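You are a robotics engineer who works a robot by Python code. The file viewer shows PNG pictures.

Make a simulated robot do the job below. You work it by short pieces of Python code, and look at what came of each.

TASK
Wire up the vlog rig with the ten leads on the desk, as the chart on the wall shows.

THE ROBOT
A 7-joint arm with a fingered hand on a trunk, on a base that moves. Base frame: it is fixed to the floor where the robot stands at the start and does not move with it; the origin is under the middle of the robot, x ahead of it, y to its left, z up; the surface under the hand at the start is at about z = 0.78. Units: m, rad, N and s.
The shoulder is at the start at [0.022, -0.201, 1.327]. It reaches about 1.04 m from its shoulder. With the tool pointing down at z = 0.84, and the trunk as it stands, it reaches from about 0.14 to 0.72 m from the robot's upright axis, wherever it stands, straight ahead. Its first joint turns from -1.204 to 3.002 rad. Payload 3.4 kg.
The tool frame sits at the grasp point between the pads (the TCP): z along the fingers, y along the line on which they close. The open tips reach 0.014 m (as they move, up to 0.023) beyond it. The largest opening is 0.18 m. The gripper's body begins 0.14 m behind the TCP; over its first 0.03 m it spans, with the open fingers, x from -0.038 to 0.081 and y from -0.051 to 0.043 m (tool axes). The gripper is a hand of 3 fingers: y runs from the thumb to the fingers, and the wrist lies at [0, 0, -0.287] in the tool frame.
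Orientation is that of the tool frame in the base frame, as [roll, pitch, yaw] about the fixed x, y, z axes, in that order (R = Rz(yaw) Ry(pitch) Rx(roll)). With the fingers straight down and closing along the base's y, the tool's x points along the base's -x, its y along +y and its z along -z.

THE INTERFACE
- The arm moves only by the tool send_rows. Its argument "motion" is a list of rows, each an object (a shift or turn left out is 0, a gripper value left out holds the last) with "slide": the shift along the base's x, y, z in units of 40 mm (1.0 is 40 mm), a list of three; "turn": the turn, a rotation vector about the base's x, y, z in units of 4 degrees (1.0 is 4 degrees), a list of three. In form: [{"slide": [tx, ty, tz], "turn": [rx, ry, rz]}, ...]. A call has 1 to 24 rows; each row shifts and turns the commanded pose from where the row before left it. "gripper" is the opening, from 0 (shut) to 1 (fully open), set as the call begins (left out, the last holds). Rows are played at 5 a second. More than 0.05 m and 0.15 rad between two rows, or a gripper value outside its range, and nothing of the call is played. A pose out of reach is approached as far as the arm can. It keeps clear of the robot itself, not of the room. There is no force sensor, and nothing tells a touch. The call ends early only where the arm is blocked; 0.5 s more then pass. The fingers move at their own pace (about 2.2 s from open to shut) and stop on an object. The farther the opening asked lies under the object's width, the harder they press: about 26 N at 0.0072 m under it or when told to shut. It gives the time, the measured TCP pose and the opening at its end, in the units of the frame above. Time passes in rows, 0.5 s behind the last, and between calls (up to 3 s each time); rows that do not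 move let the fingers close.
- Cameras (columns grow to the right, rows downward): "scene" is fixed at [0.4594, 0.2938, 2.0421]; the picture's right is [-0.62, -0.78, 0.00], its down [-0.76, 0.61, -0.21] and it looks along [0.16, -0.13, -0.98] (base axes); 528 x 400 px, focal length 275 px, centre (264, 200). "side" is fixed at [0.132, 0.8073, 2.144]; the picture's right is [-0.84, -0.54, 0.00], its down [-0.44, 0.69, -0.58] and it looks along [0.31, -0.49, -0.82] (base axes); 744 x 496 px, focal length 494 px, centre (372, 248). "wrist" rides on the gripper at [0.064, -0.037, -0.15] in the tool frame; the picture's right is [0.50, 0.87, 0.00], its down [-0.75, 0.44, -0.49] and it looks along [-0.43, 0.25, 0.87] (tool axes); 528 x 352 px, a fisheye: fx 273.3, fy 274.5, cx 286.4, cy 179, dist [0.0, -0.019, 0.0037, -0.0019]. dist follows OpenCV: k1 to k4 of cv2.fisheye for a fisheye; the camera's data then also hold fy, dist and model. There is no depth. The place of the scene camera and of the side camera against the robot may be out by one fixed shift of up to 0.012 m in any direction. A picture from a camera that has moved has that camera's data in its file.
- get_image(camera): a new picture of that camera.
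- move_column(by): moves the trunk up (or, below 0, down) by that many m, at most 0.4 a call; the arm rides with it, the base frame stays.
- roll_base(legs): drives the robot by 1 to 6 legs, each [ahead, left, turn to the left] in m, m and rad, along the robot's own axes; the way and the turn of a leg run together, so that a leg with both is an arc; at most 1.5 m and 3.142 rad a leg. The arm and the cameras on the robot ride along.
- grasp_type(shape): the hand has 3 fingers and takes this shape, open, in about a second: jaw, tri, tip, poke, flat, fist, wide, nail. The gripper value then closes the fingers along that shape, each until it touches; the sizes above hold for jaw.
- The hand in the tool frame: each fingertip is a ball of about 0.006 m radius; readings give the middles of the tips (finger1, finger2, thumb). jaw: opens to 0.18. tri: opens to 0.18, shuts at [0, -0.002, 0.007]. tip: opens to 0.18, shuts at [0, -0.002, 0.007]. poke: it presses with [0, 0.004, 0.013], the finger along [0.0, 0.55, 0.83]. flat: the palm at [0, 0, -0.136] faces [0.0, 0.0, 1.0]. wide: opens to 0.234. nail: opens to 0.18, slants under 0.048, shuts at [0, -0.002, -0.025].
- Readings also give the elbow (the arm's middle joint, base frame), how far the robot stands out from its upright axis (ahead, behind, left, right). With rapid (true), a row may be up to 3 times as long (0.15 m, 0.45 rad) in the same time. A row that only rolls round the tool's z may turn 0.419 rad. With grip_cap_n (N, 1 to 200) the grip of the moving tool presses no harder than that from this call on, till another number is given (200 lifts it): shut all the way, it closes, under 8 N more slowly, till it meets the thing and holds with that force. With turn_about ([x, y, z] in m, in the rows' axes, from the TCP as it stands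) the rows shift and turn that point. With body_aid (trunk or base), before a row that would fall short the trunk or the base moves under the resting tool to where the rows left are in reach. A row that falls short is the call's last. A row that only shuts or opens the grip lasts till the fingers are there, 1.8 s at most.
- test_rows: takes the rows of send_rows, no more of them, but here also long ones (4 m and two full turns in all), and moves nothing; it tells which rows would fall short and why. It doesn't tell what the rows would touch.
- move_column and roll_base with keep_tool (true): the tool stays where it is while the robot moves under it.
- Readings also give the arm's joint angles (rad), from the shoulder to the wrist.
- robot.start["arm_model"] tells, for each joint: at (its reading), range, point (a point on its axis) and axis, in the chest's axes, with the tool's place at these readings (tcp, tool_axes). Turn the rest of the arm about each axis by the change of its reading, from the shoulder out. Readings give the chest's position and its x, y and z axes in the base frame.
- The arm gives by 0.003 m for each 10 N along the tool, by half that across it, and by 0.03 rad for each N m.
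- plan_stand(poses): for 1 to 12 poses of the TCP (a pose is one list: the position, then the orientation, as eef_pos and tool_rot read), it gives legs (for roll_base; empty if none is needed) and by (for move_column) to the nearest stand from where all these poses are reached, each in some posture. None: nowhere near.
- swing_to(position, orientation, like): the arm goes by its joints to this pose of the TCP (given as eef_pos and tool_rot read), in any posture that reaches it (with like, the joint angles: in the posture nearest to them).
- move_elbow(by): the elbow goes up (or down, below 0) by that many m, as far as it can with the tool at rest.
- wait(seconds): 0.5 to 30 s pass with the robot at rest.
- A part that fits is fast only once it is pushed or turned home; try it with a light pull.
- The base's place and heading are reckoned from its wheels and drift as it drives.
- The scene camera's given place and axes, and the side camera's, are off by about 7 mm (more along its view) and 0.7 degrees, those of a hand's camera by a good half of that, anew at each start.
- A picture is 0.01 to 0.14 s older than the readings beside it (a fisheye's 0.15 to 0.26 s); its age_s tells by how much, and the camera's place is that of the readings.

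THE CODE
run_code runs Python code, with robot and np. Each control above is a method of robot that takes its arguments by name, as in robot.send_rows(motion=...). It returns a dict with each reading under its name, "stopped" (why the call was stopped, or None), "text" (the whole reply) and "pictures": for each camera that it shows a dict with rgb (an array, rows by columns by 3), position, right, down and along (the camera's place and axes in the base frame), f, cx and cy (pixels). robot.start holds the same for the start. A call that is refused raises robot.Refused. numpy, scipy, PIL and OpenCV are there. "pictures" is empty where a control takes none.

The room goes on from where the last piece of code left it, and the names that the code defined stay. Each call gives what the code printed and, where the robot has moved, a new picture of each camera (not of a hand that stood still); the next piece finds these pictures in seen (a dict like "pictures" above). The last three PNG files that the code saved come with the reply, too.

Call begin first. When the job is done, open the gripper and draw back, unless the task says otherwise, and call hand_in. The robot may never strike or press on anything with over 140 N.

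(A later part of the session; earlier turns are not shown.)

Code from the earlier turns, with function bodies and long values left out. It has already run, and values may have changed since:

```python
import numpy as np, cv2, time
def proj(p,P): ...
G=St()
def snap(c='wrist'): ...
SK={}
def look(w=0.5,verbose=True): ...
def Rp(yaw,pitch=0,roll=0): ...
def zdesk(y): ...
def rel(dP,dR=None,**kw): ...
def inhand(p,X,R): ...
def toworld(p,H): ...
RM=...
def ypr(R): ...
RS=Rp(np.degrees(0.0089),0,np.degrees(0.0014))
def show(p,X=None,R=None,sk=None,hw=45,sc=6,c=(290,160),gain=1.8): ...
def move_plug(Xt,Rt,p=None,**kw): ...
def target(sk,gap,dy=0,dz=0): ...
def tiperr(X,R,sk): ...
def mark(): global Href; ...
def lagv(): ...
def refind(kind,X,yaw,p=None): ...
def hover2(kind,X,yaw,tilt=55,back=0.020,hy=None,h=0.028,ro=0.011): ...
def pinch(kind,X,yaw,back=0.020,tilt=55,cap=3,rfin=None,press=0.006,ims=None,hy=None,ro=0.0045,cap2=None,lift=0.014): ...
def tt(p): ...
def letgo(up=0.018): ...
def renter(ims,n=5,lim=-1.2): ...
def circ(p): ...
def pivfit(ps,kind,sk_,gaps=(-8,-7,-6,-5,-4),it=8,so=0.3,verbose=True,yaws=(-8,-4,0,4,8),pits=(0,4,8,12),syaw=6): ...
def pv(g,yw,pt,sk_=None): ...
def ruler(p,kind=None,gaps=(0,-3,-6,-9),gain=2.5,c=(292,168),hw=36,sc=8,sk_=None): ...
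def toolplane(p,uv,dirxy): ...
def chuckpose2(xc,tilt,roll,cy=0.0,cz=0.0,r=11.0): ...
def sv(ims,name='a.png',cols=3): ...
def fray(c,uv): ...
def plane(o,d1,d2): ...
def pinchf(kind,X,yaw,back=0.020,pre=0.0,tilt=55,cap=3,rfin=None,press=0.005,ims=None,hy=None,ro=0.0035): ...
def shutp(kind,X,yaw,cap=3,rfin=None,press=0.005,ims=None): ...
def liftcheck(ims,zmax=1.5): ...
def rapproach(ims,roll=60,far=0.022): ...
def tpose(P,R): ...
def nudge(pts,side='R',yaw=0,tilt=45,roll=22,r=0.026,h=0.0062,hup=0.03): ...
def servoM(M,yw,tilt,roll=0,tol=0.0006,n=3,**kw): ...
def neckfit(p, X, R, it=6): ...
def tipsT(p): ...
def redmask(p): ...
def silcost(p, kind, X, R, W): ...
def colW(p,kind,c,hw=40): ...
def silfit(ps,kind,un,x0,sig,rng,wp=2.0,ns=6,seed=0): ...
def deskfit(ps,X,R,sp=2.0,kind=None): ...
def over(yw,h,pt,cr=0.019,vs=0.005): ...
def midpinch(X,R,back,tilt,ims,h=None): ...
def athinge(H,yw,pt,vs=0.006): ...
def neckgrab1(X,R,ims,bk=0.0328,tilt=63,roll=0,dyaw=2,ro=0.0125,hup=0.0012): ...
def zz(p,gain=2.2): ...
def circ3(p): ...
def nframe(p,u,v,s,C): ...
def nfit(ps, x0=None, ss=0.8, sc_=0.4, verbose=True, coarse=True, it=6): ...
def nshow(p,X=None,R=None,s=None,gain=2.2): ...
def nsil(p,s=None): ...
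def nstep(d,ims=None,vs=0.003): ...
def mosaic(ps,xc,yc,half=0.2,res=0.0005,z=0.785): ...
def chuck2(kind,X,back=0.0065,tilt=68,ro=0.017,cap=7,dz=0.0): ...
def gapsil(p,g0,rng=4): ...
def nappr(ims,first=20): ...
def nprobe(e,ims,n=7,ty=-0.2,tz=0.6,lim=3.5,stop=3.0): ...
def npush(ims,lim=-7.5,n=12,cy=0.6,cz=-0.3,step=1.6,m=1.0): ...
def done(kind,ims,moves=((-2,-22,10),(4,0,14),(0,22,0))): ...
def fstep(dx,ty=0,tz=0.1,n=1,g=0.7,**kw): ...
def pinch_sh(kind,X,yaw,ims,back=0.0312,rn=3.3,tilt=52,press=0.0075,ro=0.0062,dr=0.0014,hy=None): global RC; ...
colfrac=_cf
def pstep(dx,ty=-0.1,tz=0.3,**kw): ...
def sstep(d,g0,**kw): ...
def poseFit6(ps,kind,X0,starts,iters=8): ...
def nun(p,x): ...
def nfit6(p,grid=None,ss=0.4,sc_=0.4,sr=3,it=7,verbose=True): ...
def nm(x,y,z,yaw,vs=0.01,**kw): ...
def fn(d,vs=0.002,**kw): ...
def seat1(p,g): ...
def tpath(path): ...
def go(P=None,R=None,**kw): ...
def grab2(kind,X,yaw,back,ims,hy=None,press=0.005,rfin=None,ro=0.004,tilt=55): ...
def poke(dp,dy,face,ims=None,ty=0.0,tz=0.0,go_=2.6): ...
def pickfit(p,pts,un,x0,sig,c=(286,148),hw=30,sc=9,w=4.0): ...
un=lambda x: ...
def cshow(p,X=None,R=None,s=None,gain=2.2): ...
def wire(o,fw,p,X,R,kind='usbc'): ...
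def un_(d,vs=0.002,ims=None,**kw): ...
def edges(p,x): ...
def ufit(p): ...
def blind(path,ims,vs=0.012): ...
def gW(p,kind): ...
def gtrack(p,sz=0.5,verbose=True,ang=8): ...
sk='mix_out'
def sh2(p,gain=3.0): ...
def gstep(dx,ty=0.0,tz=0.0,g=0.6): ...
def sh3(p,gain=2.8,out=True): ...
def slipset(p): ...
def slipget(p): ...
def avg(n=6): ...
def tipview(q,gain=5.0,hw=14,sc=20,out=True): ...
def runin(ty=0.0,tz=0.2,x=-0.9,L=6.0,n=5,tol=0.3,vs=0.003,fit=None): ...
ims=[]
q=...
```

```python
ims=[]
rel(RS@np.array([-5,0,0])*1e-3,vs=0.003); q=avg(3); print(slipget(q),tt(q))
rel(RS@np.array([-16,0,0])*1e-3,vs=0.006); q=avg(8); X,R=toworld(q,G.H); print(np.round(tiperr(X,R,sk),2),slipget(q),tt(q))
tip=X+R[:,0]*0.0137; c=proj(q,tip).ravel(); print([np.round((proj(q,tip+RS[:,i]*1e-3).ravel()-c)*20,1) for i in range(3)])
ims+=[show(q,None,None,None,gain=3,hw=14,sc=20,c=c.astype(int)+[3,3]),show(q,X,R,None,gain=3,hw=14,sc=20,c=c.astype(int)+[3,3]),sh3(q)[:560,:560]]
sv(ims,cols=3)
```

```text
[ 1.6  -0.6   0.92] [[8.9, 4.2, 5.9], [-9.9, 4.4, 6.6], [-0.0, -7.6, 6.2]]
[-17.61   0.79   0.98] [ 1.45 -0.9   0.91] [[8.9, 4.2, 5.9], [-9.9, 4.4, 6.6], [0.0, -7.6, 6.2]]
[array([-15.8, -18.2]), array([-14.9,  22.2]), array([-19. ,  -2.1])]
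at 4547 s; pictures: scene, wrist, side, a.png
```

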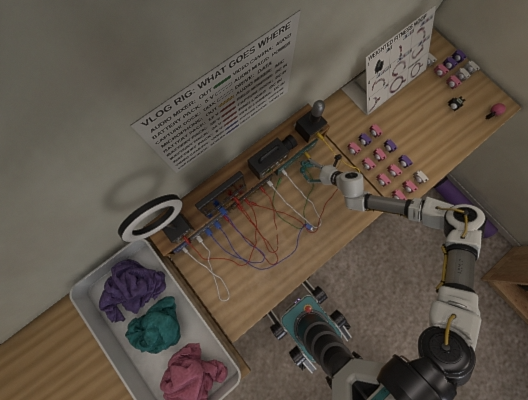

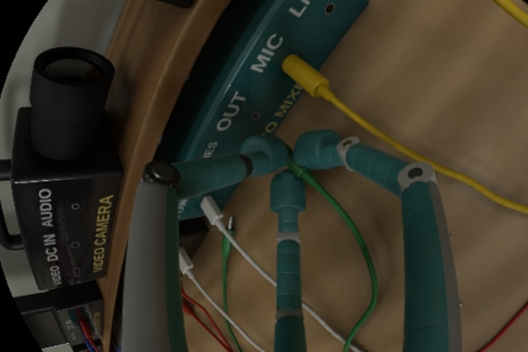

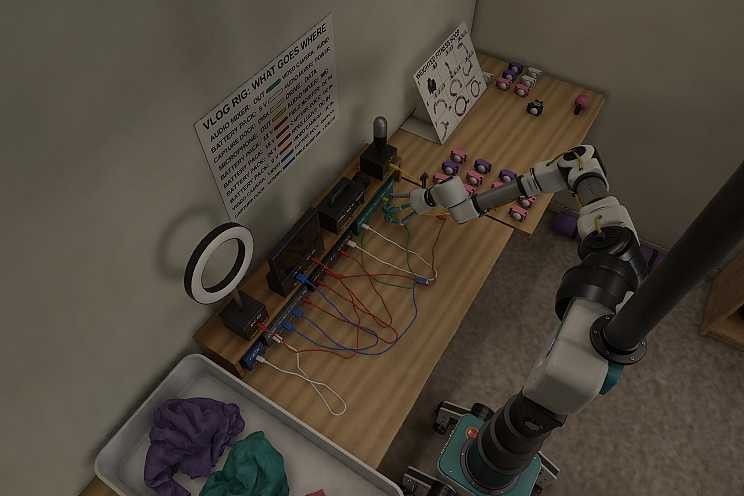

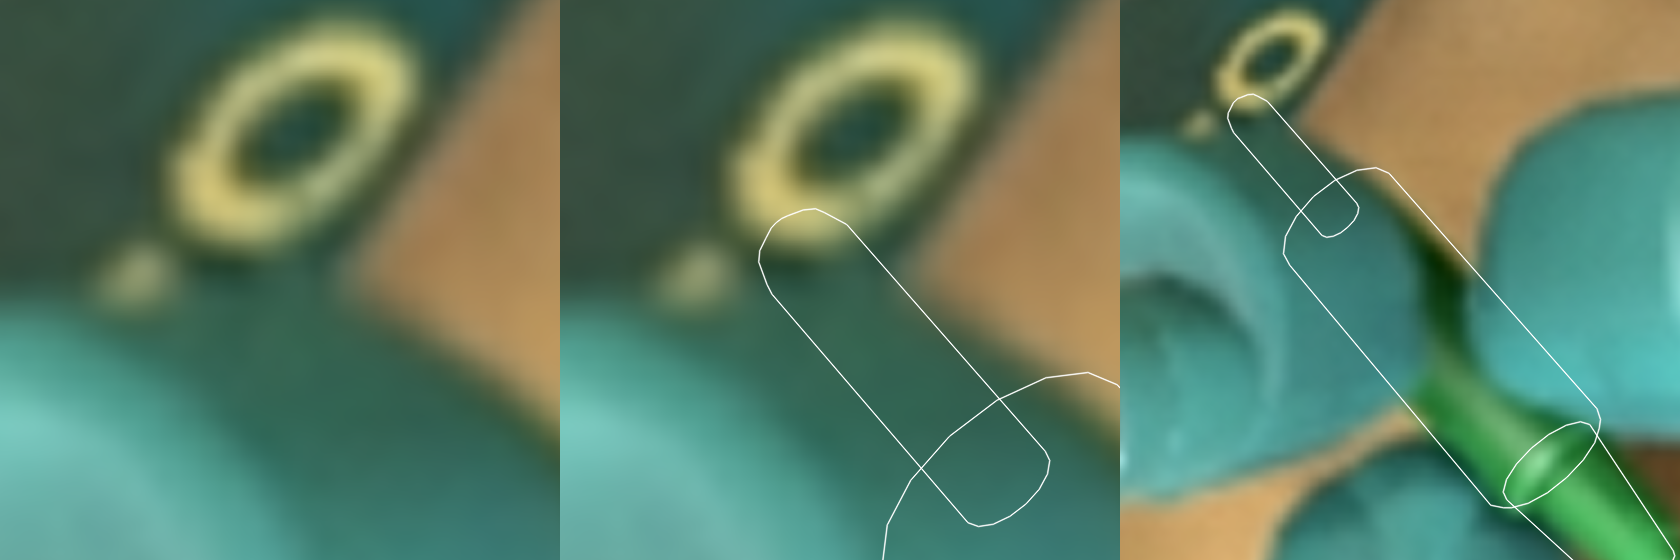

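```python
ims=[]
move_plug(np.array([0.688,-0.141,0.797]),Rp(-12),vs=0.008,vr=0.05); p=look(0.5,False)
move_plug(np.array([0.692,-0.148,0.790]),Rp(-32),vs=0.006,vr=0.05); p=look(0.5,False); X,R=toworld(p,G.H); print(np.round(X*1e3,1),colfrac(p,X,R))
rel([0,0,zdesk(X[1])+0.0052-X[2]],vs=0.003); p=look(0.5,False); X,R=toworld(p,G.H); print(np.round(X*1e3,1))
p=letgo(); X,yaw=refind('aux',X,-35); ims.append(show(p,X,Rp(yaw),gain=2.2))
X,yaw=hover2('aux',X,yaw,tilt=48,back=0.022,hy=yaw+9); 
Xf,Rf=pinch('aux',X,yaw,back=0.022,cap=3,ims=ims,press=0.0065,lift=0,ro=0.004,hy=yaw+9,tilt=48); print(tt(G.p))
pref=avg(6); ims.append(sh3(pref,out=False)[:540,:540]); sv(ims,cols=2)
```

```text
[ 692.1 -148.9  791. ] 0.625
[ 692.9 -148.   787.7]
found [ 702.2 -149.1  785.6] -29.4 cost 0.08 nlm 10
found [ 701.8 -148.8  785.6] -28.9 cost 0.11 nlm 14
down [[-21.3, -12.8, 3.0], [-25.0, 11.9, 3.2], [-9.0, 1.9, 19.4]]
shut 0.0117 [[-20.9, -10.0, 1.5], [-24.6, 9.8, 1.0], [-14.6, 1.1, 10.6]] [0.47 0.29 0.  ] -0.1 lag [-0.8  0.5  0.6]
[[10.5, 2.8, 6.1], [-9.6, 3.4, 6.2], [0.6, -9.3, 6.1]]
at 4569 s; pictures: scene, wrist, side, a.png
```

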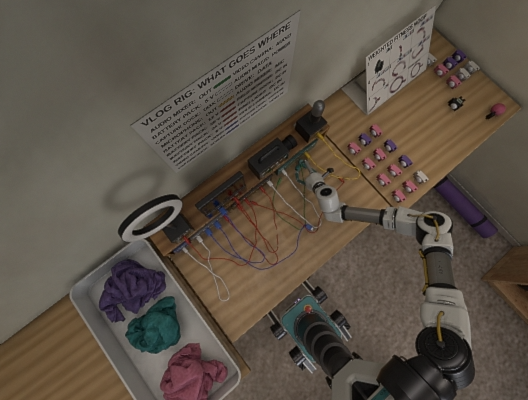

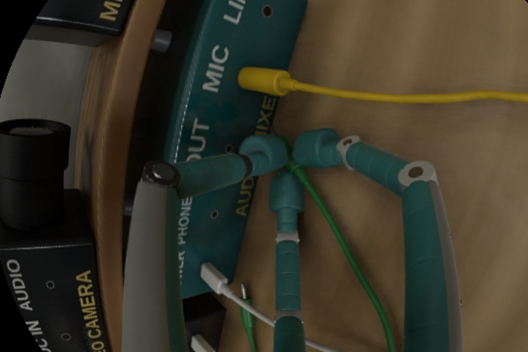

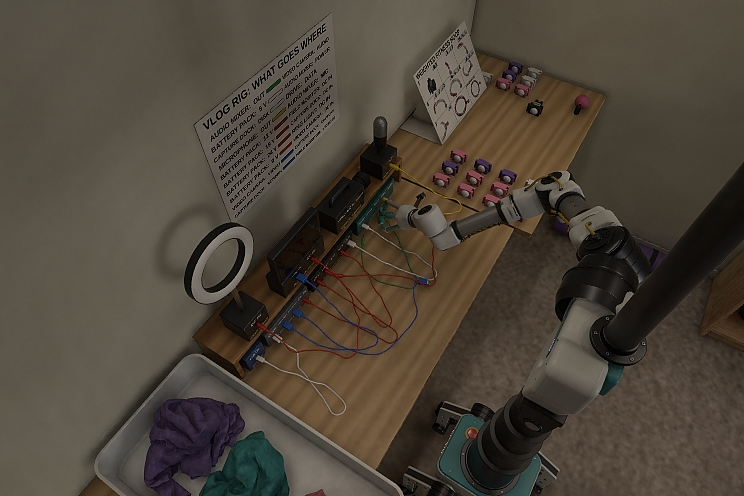

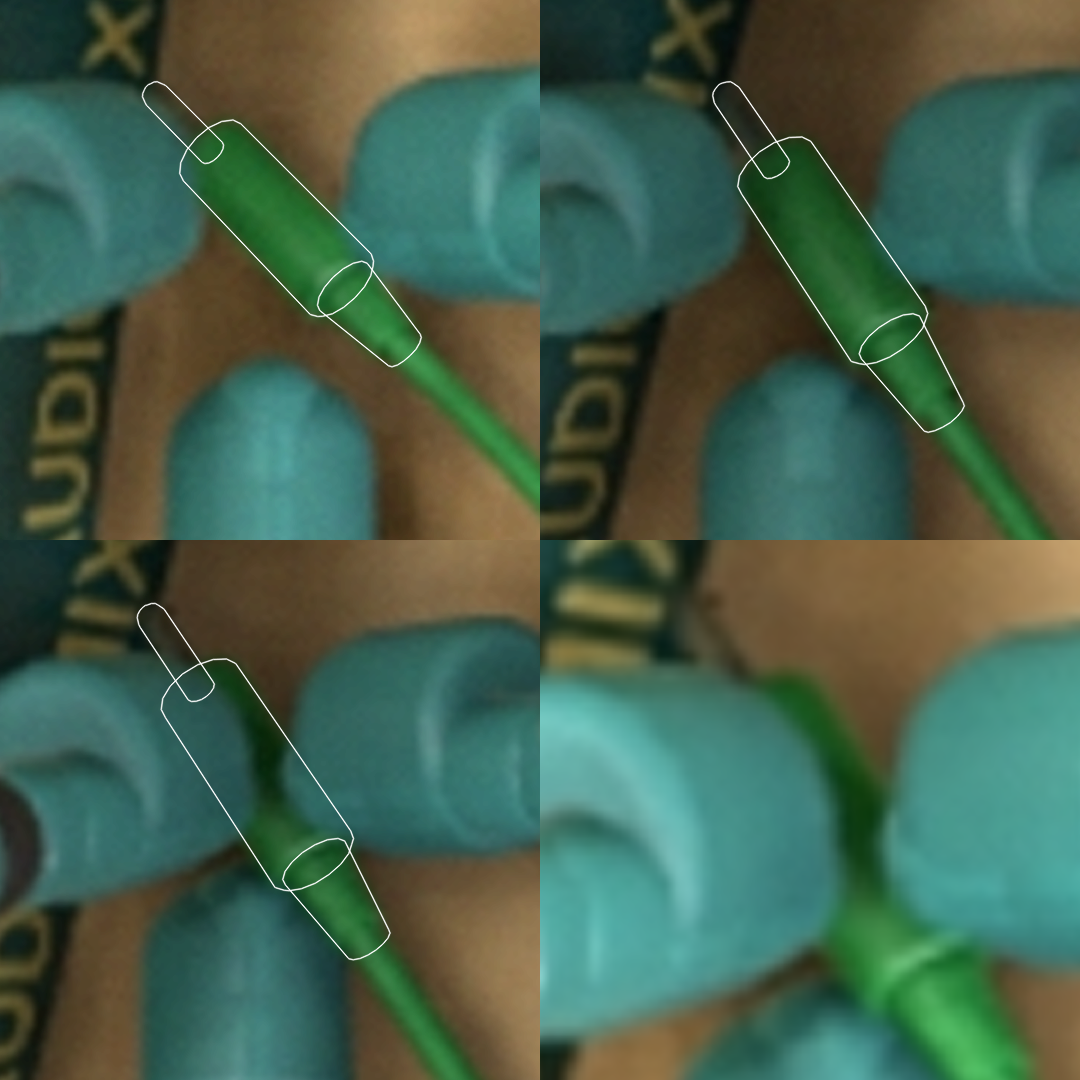

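```python
ims=[]; Hdesk=G.H; slipset(pref)
def sh4(p,gain=2.8,out=True,s=None):
    X,R=toworld(p,G.H); return show(p,X if out else None,R,s,gain=gain,hw=32,sc=9,c=(284,146))
ims.append(sh4(pref))
for k in range(2):
    rel([0,0,0.003],vs=0.003); p=look(0.5,False); print(tt(p),G.r['width'],slipget(p))
ims.append(sh4(p))
for q in [(0.694,-0.144,0.794,-15),(0.685,-0.137,0.795,1)]:
    move_plug(np.array(q[:3]),Rp(q[3]),vs=0.006,vr=0.05); p=avg(4); X,R=toworld(p,G.H); f=colfrac(p,X,R); ims.append(sh4(p)); print(np.round(X*1e3),tt(p),G.r['width'],'col %.2f'%f,slipget(p))
    if f<0.4: break
sv(ims,cols=2)
```

```text
[[10.6, 4.3, 5.9], [-9.6, 3.7, 6.3], [0.6, -9.3, 6.1]] 0.0117 [ 0.1  -0.3   0.96]
[[10.6, 4.3, 5.9], [-9.6, 3.7, 6.3], [0.6, -9.3, 6.1]] 0.0117 [ 0.1  -0.45  0.96]
[ 694. -144.  794.] [[9.6, 3.5, 6.9], [-9.6, 3.7, 6.3], [0.6, -9.3, 6.1]] 0.0117 col 1.00 [ 0.1  -0.15  0.96]
[ 684. -136.  795.] [[9.6, 3.5, 6.9], [-9.6, 3.7, 6.3], [0.6, -8.3, 5.7]] 0.0104 col 0.92 [-0.05  0.3   0.86]
at 4577 s; pictures: scene, wrist, side, a.png
```

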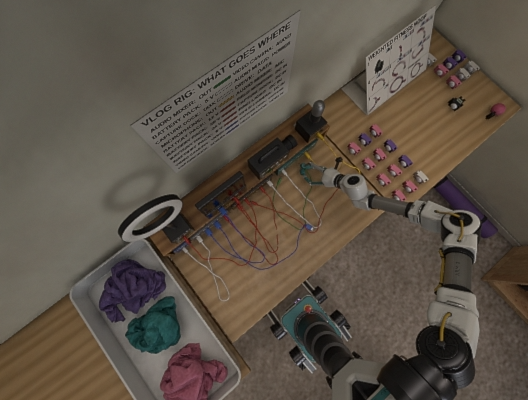

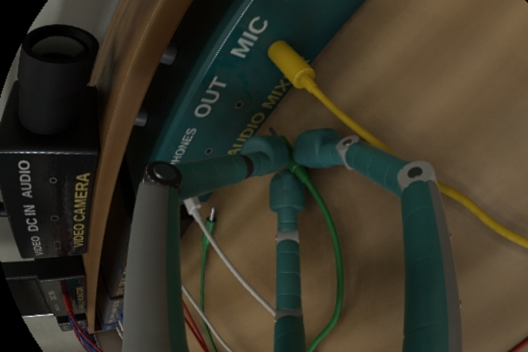

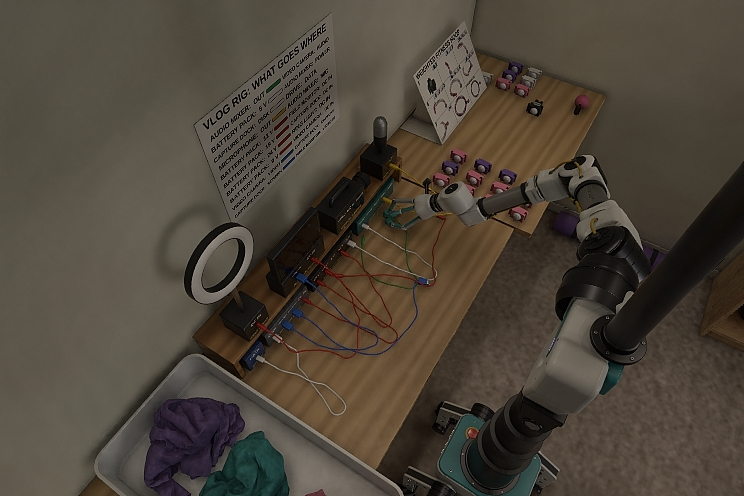

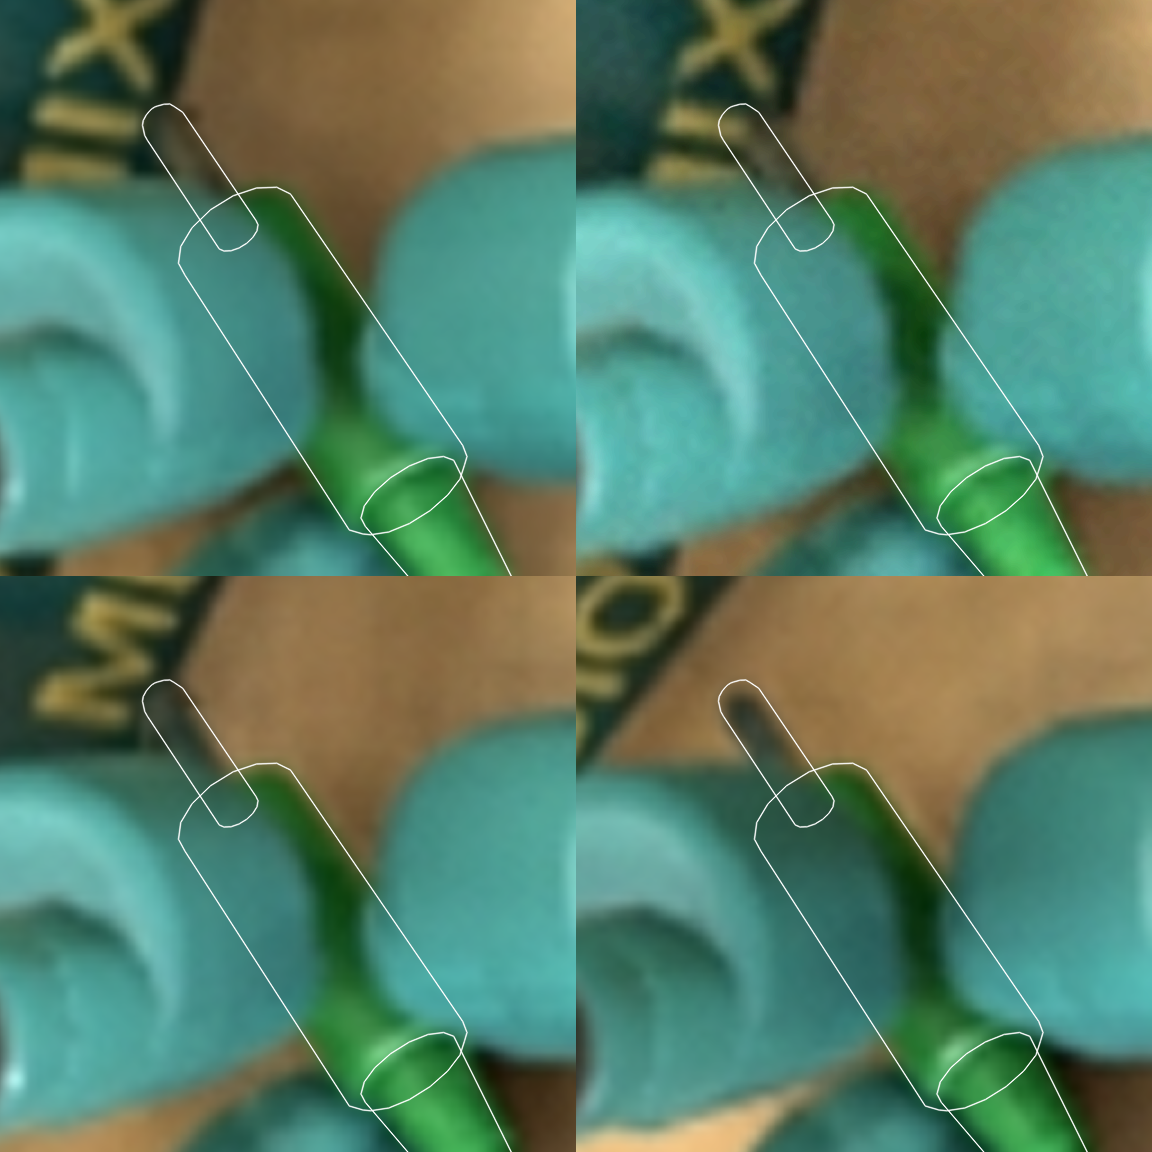

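```python
ims=[]
def adj(dy=0,dz=0,dx=0,piv=0.022):
    p=G.p; X,R=toworld(p,G.H); L=(piv+RM[G.kind]['Lt']*1e-3)*1e3; C=X-R[:,0]*(piv-dx*1e-3); R2=R@Rp(np.degrees(dy/L),np.degrees(dz/L)); G.H=inhand(p,C+R2[:,0]*piv,R2)
def tipzoom(q,out=True,gain=3):
    X,R=toworld(q,G.H); c=proj(q,X+R[:,0]*RM[G.kind]['Lt']*1e-3).ravel(); return show(q,X if out else None,R,None,gain=gain,hw=14,sc=20,c=c.astype(int)+[4,5])
adj(0.5,-0.8); q=avg(6); ims+=[tipzoom(q,False),tipzoom(q)]; slipset(q); print(tt(q))
move_plug(*target(sk,0.026),vs=0.008,vr=0.03); q=avg(6); X,R=toworld(q,G.H); print(np.round(tiperr(X,R,sk),1),np.round(ypr(R),1),tt(q),slipget(q)); ims+=[tipzoom(q)]
move_plug(*target(sk,0.005),vs=0.008,vr=0.03); look(0.5,False)
p,e=runin(x=-1.4,n=3,tz=0.0,tol=0.35); q=avg(6); ims+=[tipview(q,out=False),tipview(q),sh4(q)[:560,:560]]
sv(ims,cols=3)
```

```text
[[9.6, 3.5, 6.9], [-9.5, 3.7, 6.9], [0.6, -8.3, 5.7]]
[-25.1  -0.8   1. ] [ 0.8  0.2 -0.2] [[9.6, 3.5, 6.9], [-9.5, 3.7, 6.9], [0.6, -8.3, 5.7]] [-0.05 -0.    0.99]
run 0 [-2.38  0.44 -0.83] [[10.5, 4.0, 6.3], [-9.5, 3.7, 6.9], [0.6, -8.3, 5.7]] [ 0.25 -0.15  0.97]
run 1 [-1.6  -0.35 -0.48] [[10.5, 4.0, 6.3], [-9.5, 3.7, 6.9], [0.6, -8.3, 5.7]] [ 0.25 -0.15  0.95]
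run 2 [-1.26  0.46  0.88] [[10.5, 4.0, 6.3], [-9.5, 3.7, 6.9], [0.6, -8.3, 5.7]] [ 0.25 -0.15  0.95]
at 4588 s; pictures: scene, wrist, side, a.png
```

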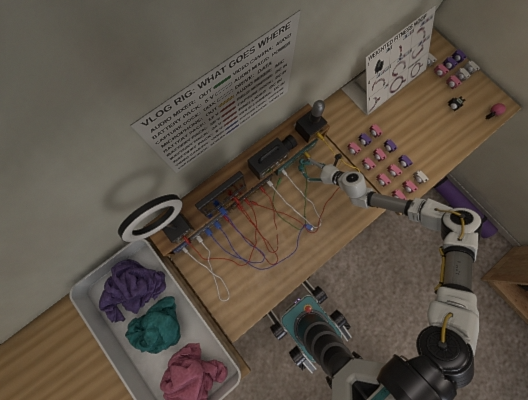

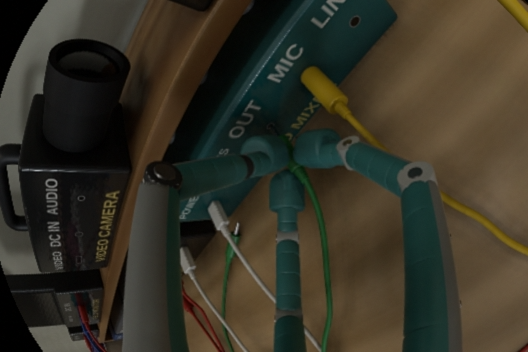

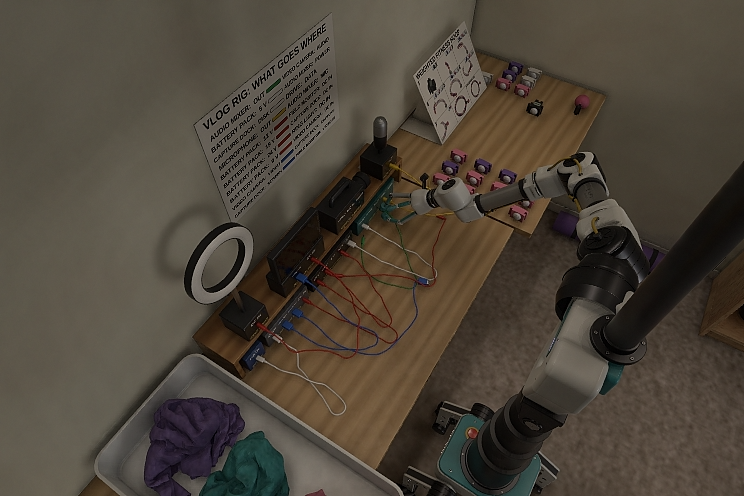

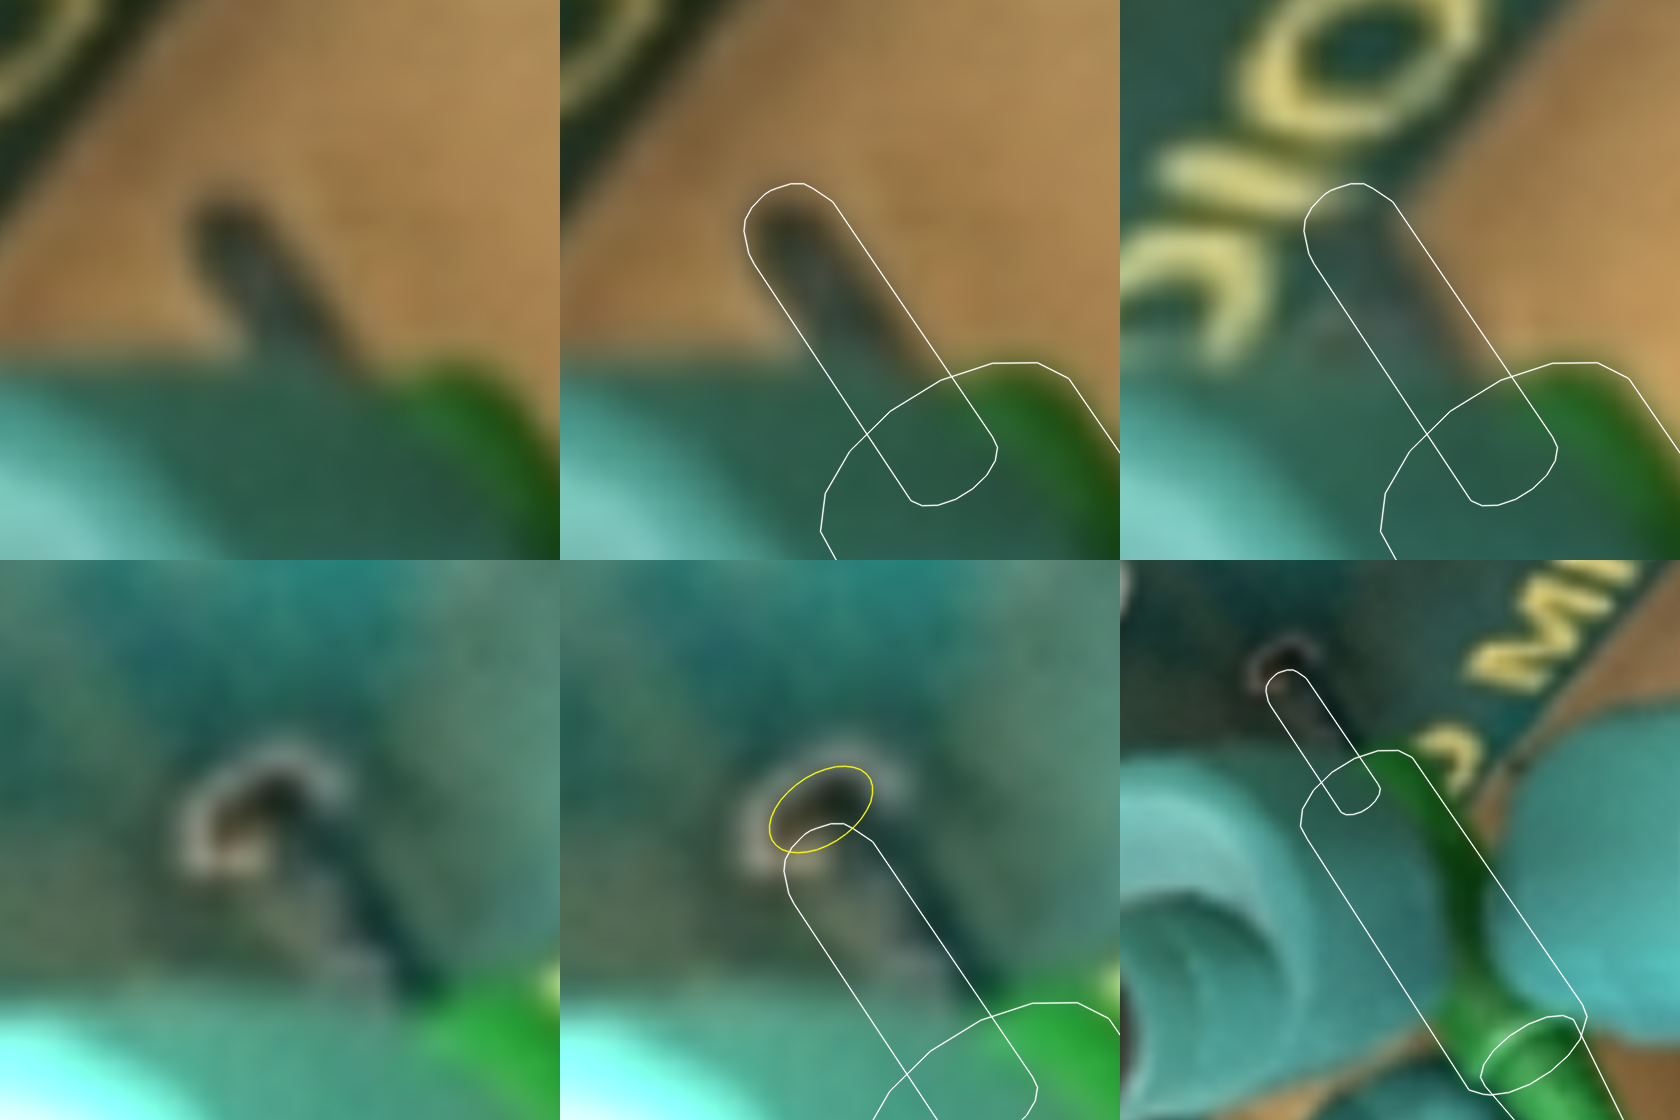

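```python
ims=[]; adj(-0.8,0.1); slipset(q); mark()
def pin_in(n=8,ty=0,tz=0,dx=0.8,sl=0.6,stop=3.0,g=0.45):
    for k in range(n):
        X,R=toworld(G.p,G.H); e=tiperr(X,R,sk); er=np.array([ty-e[1],tz-e[2]]); d=dx if (np.abs(er).max()<0.55 or e[0]>0.3) else (0.0 if e[0]>-1.0 else 0.4)
        rel(RS@np.r_[d,np.clip(er,-1.2,1.2)*g]*1e-3,vs=0.002); q=avg(3); X,R=toworld(q,G.H); s=slipget(q); e=tiperr(X,R,sk)
        print(np.round(e,2),'lag',np.round(lagv(),1),tt(q),'slip',s); ims.append(tipview(q,out=True))
        if s[0]>sl or s[2]<0.6 or lagv()[0]<-2.2 or e[0]>stop: break
    return q
q=pin_in(9); sv(ims[-6:],cols=3)
```

```text
[-0.58  0.03  0.11] lag [ 0.3  0.2 -0.4] [[10.5, 4.0, 6.3], [-9.5, 3.7, 6.9], [0.6, -8.3, 5.7]] slip [-0.05 -0.    1.  ]
[-0.65 -0.18  1.03] lag [-0.6 -0.   0.5] [[10.5, 4.0, 6.3], [-9.5, 3.7, 6.9], [0.6, -8.3, 5.7]] slip [-0.05 -0.    0.99]
[ 0.21 -0.06 -0.77] lag [ 0.3  0.  -0.8] [[10.5, 4.0, 6.3], [-9.5, 3.7, 6.9], [0.6, -8.3, 5.7]] slip [ 0.1  -0.15  0.98]
[ 0.15 -0.29  0.15] lag [ 0.2 -0.2 -0.2] [[10.5, 4.0, 6.3], [-9.5, 3.7, 6.9], [0.6, -8.3, 5.7]] slip [ 0.1  -0.15  0.99]
[ 0.17 -0.46  0.3 ] lag [-0.6 -0.5 -0. ] [[10.5, 4.0, 6.3], [-9.5, 3.7, 6.9], [0.6, -8.3, 5.7]] slip [ 0.1  -0.15  0.99]
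[ 1.89  0.05 -0.65] lag [ 0.3 -0.2 -0.8] [[8.8, 4.7, 7.1], [-9.5, 3.7, 6.9], [0.6, -8.3, 5.7]] slip [ 0.85 -0.3   0.96]
at 4593 s; pictures: scene, wrist, side, a.png
```

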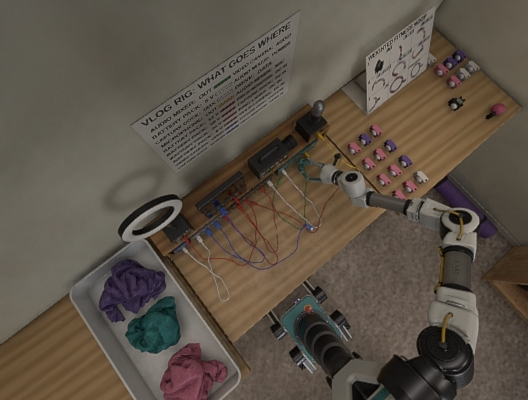

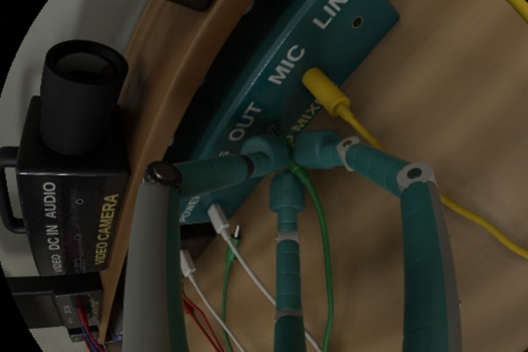

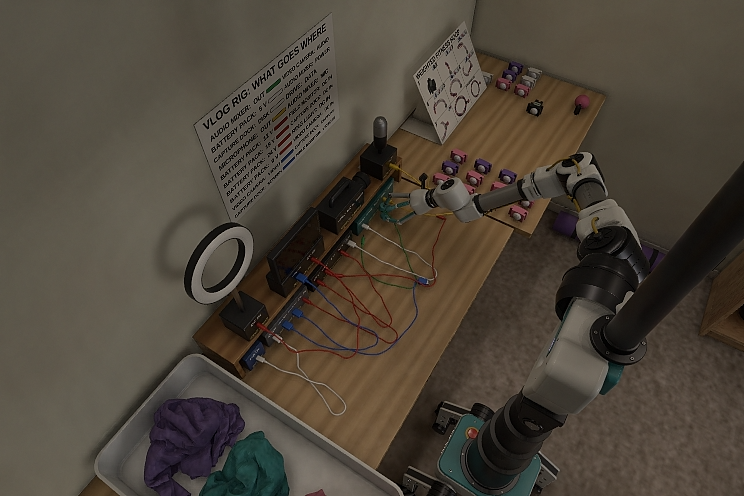

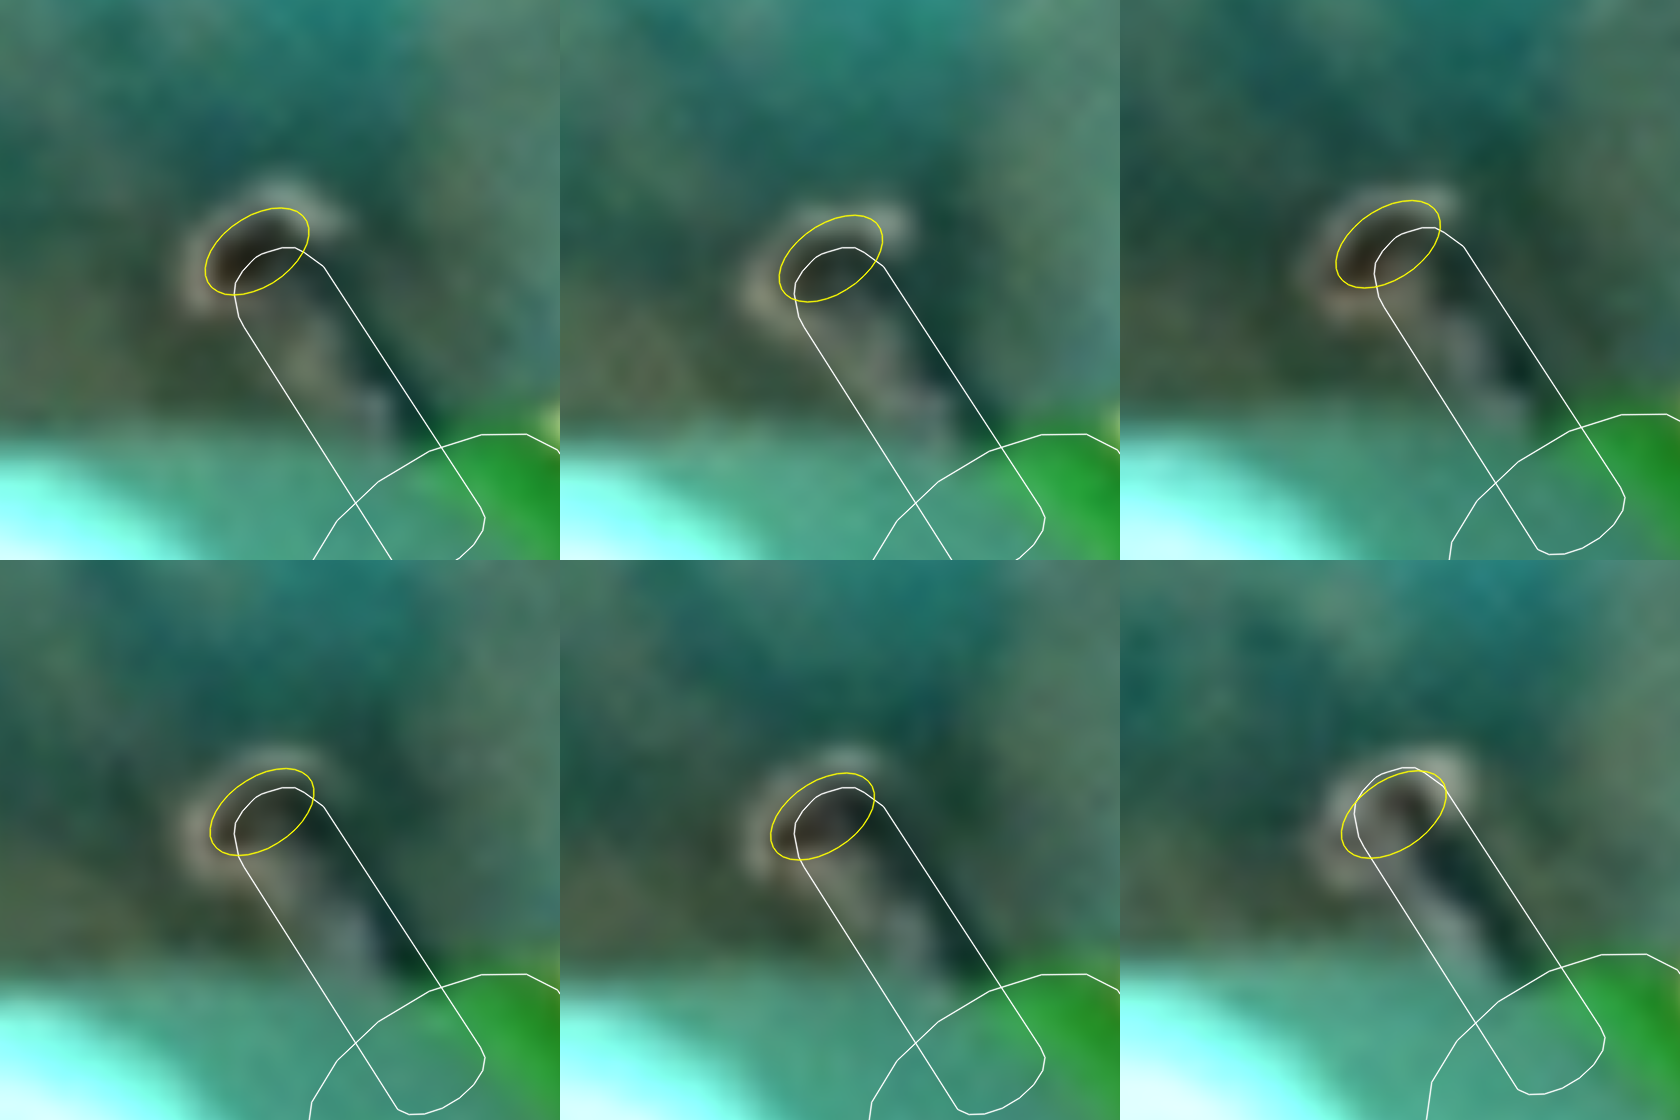

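```python
ims=[]
def wig(ds,sl=1.6):
    for d in ds:
        rel(RS@np.array(d)*1e-3,vs=0.002); q=avg(3); X,R=toworld(q,G.H); s=slipget(q); e=tiperr(X,R,sk)
        print(d,np.round(e,2),'lag',np.round(lagv(),1),tt(q),'slip',s,'depth %.2f'%(e[0]-s[0])); ims.append(tipview(q,out=True))
        if s[0]>sl or s[2]<0.6 or lagv()[0]<-2.5: break
    return q
q=wig([(0,-0.3,0.5),(0,-0.3,0.5),(0.3,0,0.4)]); sv(ims[-6:],cols=3)
```

```text
(0, -0.3, 0.5) [ 2.   -0.21 -0.42] lag [ 0.4 -0.2 -1.1] [[10.2, 6.3, 8.3], [-10.6, 6.0, 6.7], [0.2, -9.4, 7.2]] slip [ 1.75 -1.5   0.77] depth 0.25
at 4595 s; pictures: scene, wrist, side, a.png
```

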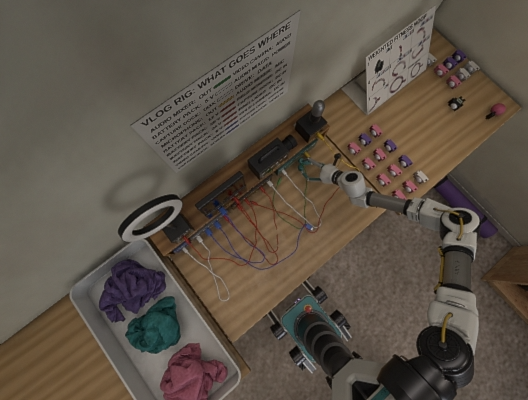

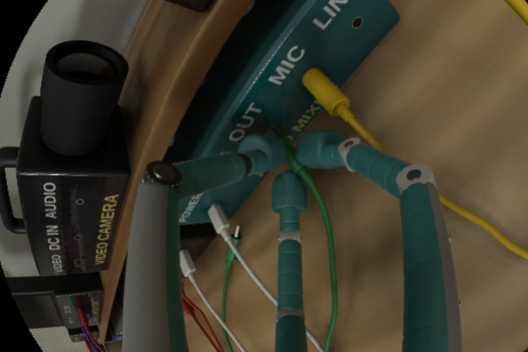

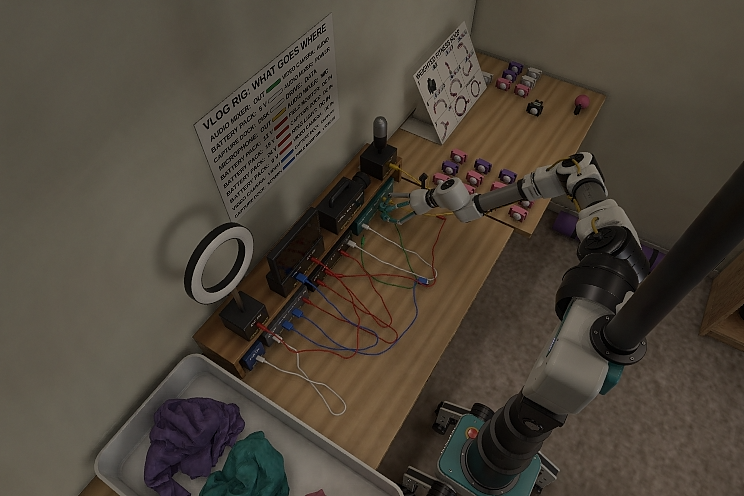

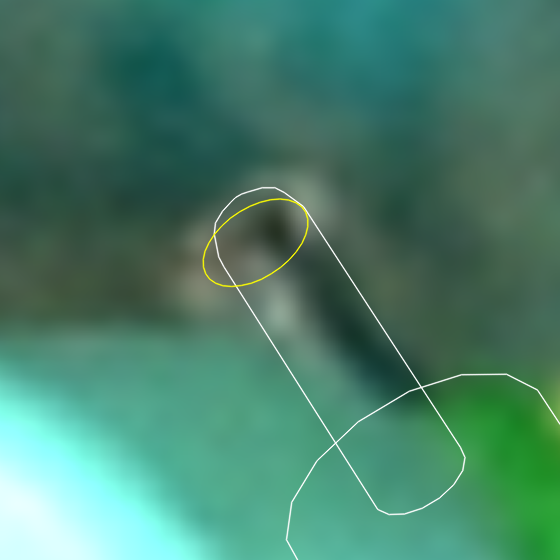

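```python
ims=[sh4(q,s=sk),sh4(q,out=False,gain=3.2)]; p=look(0.5,False); print(tt(p),G.r['width'],slipget(p)); ims+=[sh4(p,s=sk),sh4(p,out=False,gain=3.2)]; sv(ims,cols=2)
```

```text
[[9.9, 5.1, 7.1], [-10.0, 4.5, 8.0], [0.2, -9.4, 7.2]] 0.0078 [ 1.6  -1.5   0.71]
at 4595 s; pictures: scene, wrist, side, a.png
```

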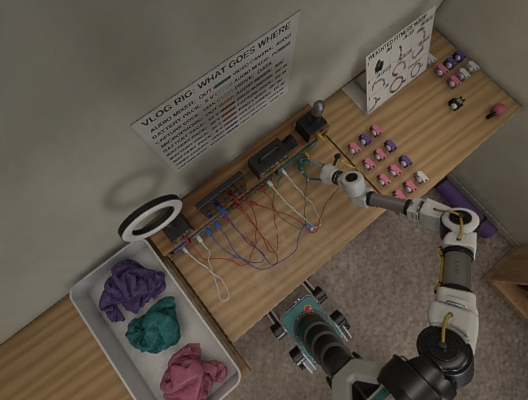

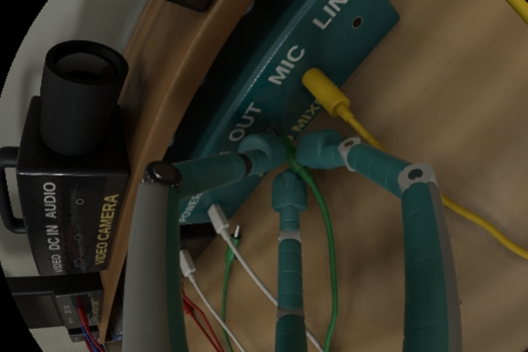

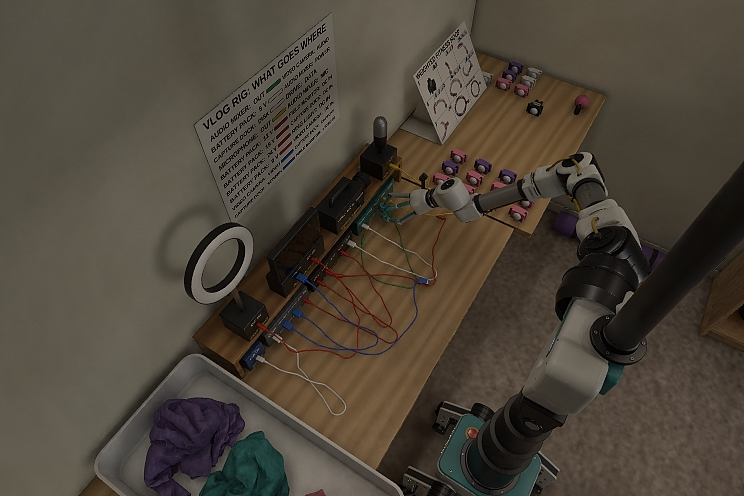

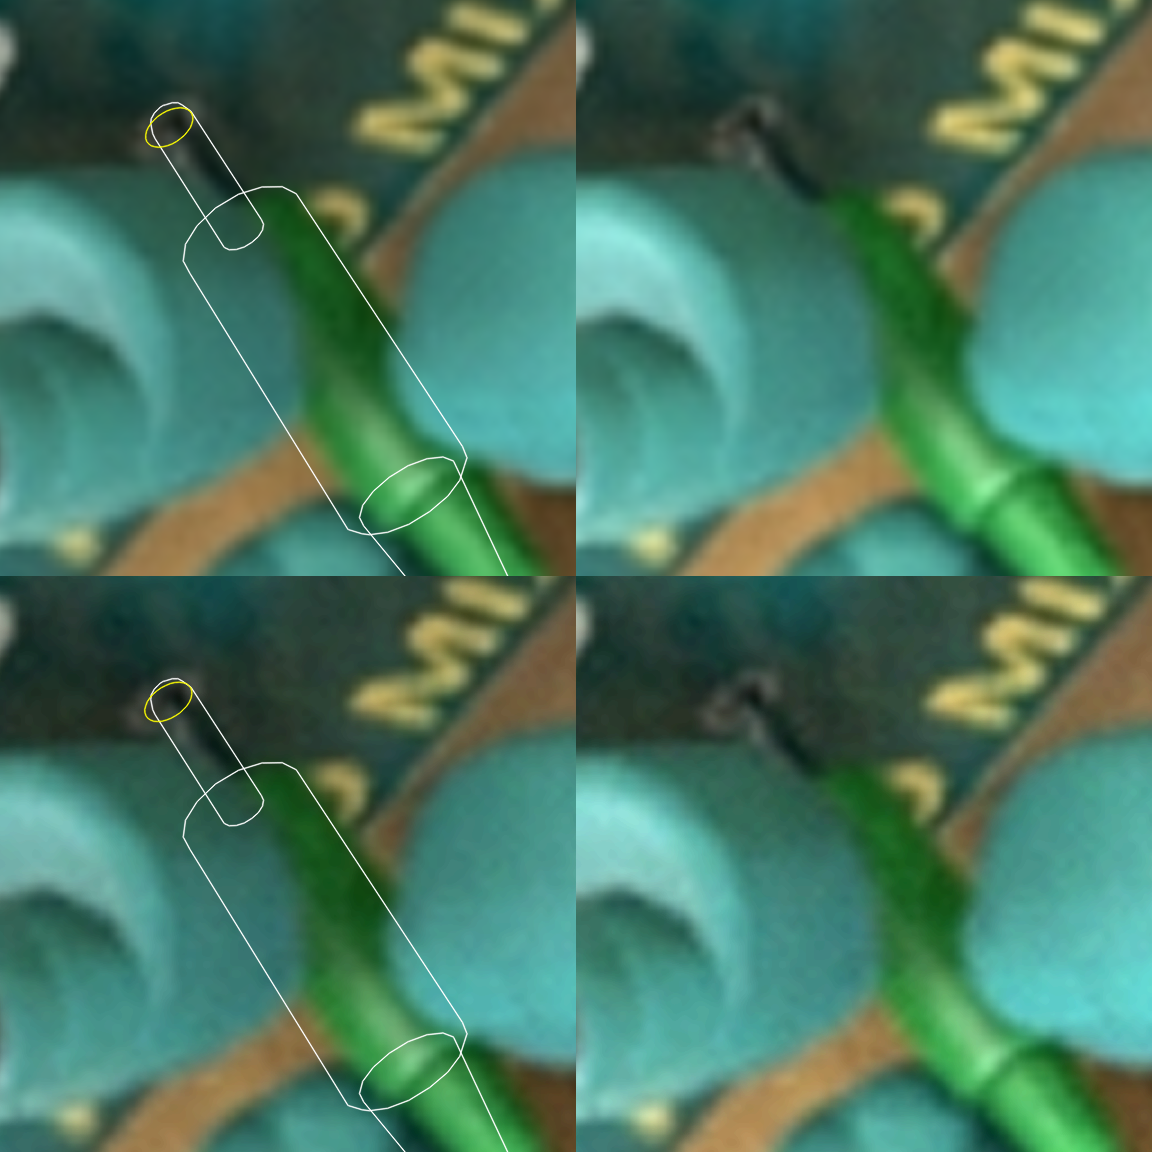

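```python
ims=[]
# plug model: tip 1 mm in the hole, rear 3 mm low
R2=RS@Rp(-1.2,4.4); X2=SK[sk]+RS[:,0]*0.001-R2[:,0]*0.0137; G.H=inhand(p,X2,R2); slipset(p); ims.append(sh4(p,s=sk)); mark()
for d in [(0.6,-0.6,2.6),(1.2,0,0.4),(1.2,0,0.3),(1.2,0,0.2),(1.2,0,0.2)]:
    rel(RS@np.array(d)*1e-3,vs=0.003); p=look(0.5,False); X,R=toworld(p,G.H); s=slipget(p); e=tiperr(X,R,sk)
    print(d,np.round(e,2),'lag',np.round(lagv(),1),tt(p),G.r['width'],'slip',s,'depth %.2f'%(e[0]-s[0])); ims.append(sh4(p,s=sk))
    if s[0]>1.6 or s[2]<0.55 or lagv()[0]<-2.5: break
sv(ims,cols=3)
```

```text
(0.6, -0.6, 2.6) [ 1.39 -1.06  3.23] lag [-0.2 -0.5  0.7] [[8.4, 4.7, 7.2], [-8.8, 5.4, 7.9], [0.2, -9.4, 7.2]] 0.0081 slip [ 0.25 -0.    0.95] depth 1.14
(1.2, 0, 0.4) [ 1.77 -0.72  4.46] lag [-1.  -0.1  1.5] [[8.4, 4.7, 7.2], [-9.6, 5.0, 7.9], [0.2, -9.4, 7.2]] 0.007 slip [0.7  0.15 0.9 ] depth 1.07
(1.2, 0, 0.3) [ 3.35 -1.04  4.65] lag [-0.6 -0.4  1.4] [[7.6, 5.0, 7.6], [-9.4, 5.0, 7.1], [0.2, -9.4, 7.2]] 0.0073 slip [ 4.6  -1.5   0.58] depth -1.25
at 4599 s; pictures: scene, wrist, side, a.png
```

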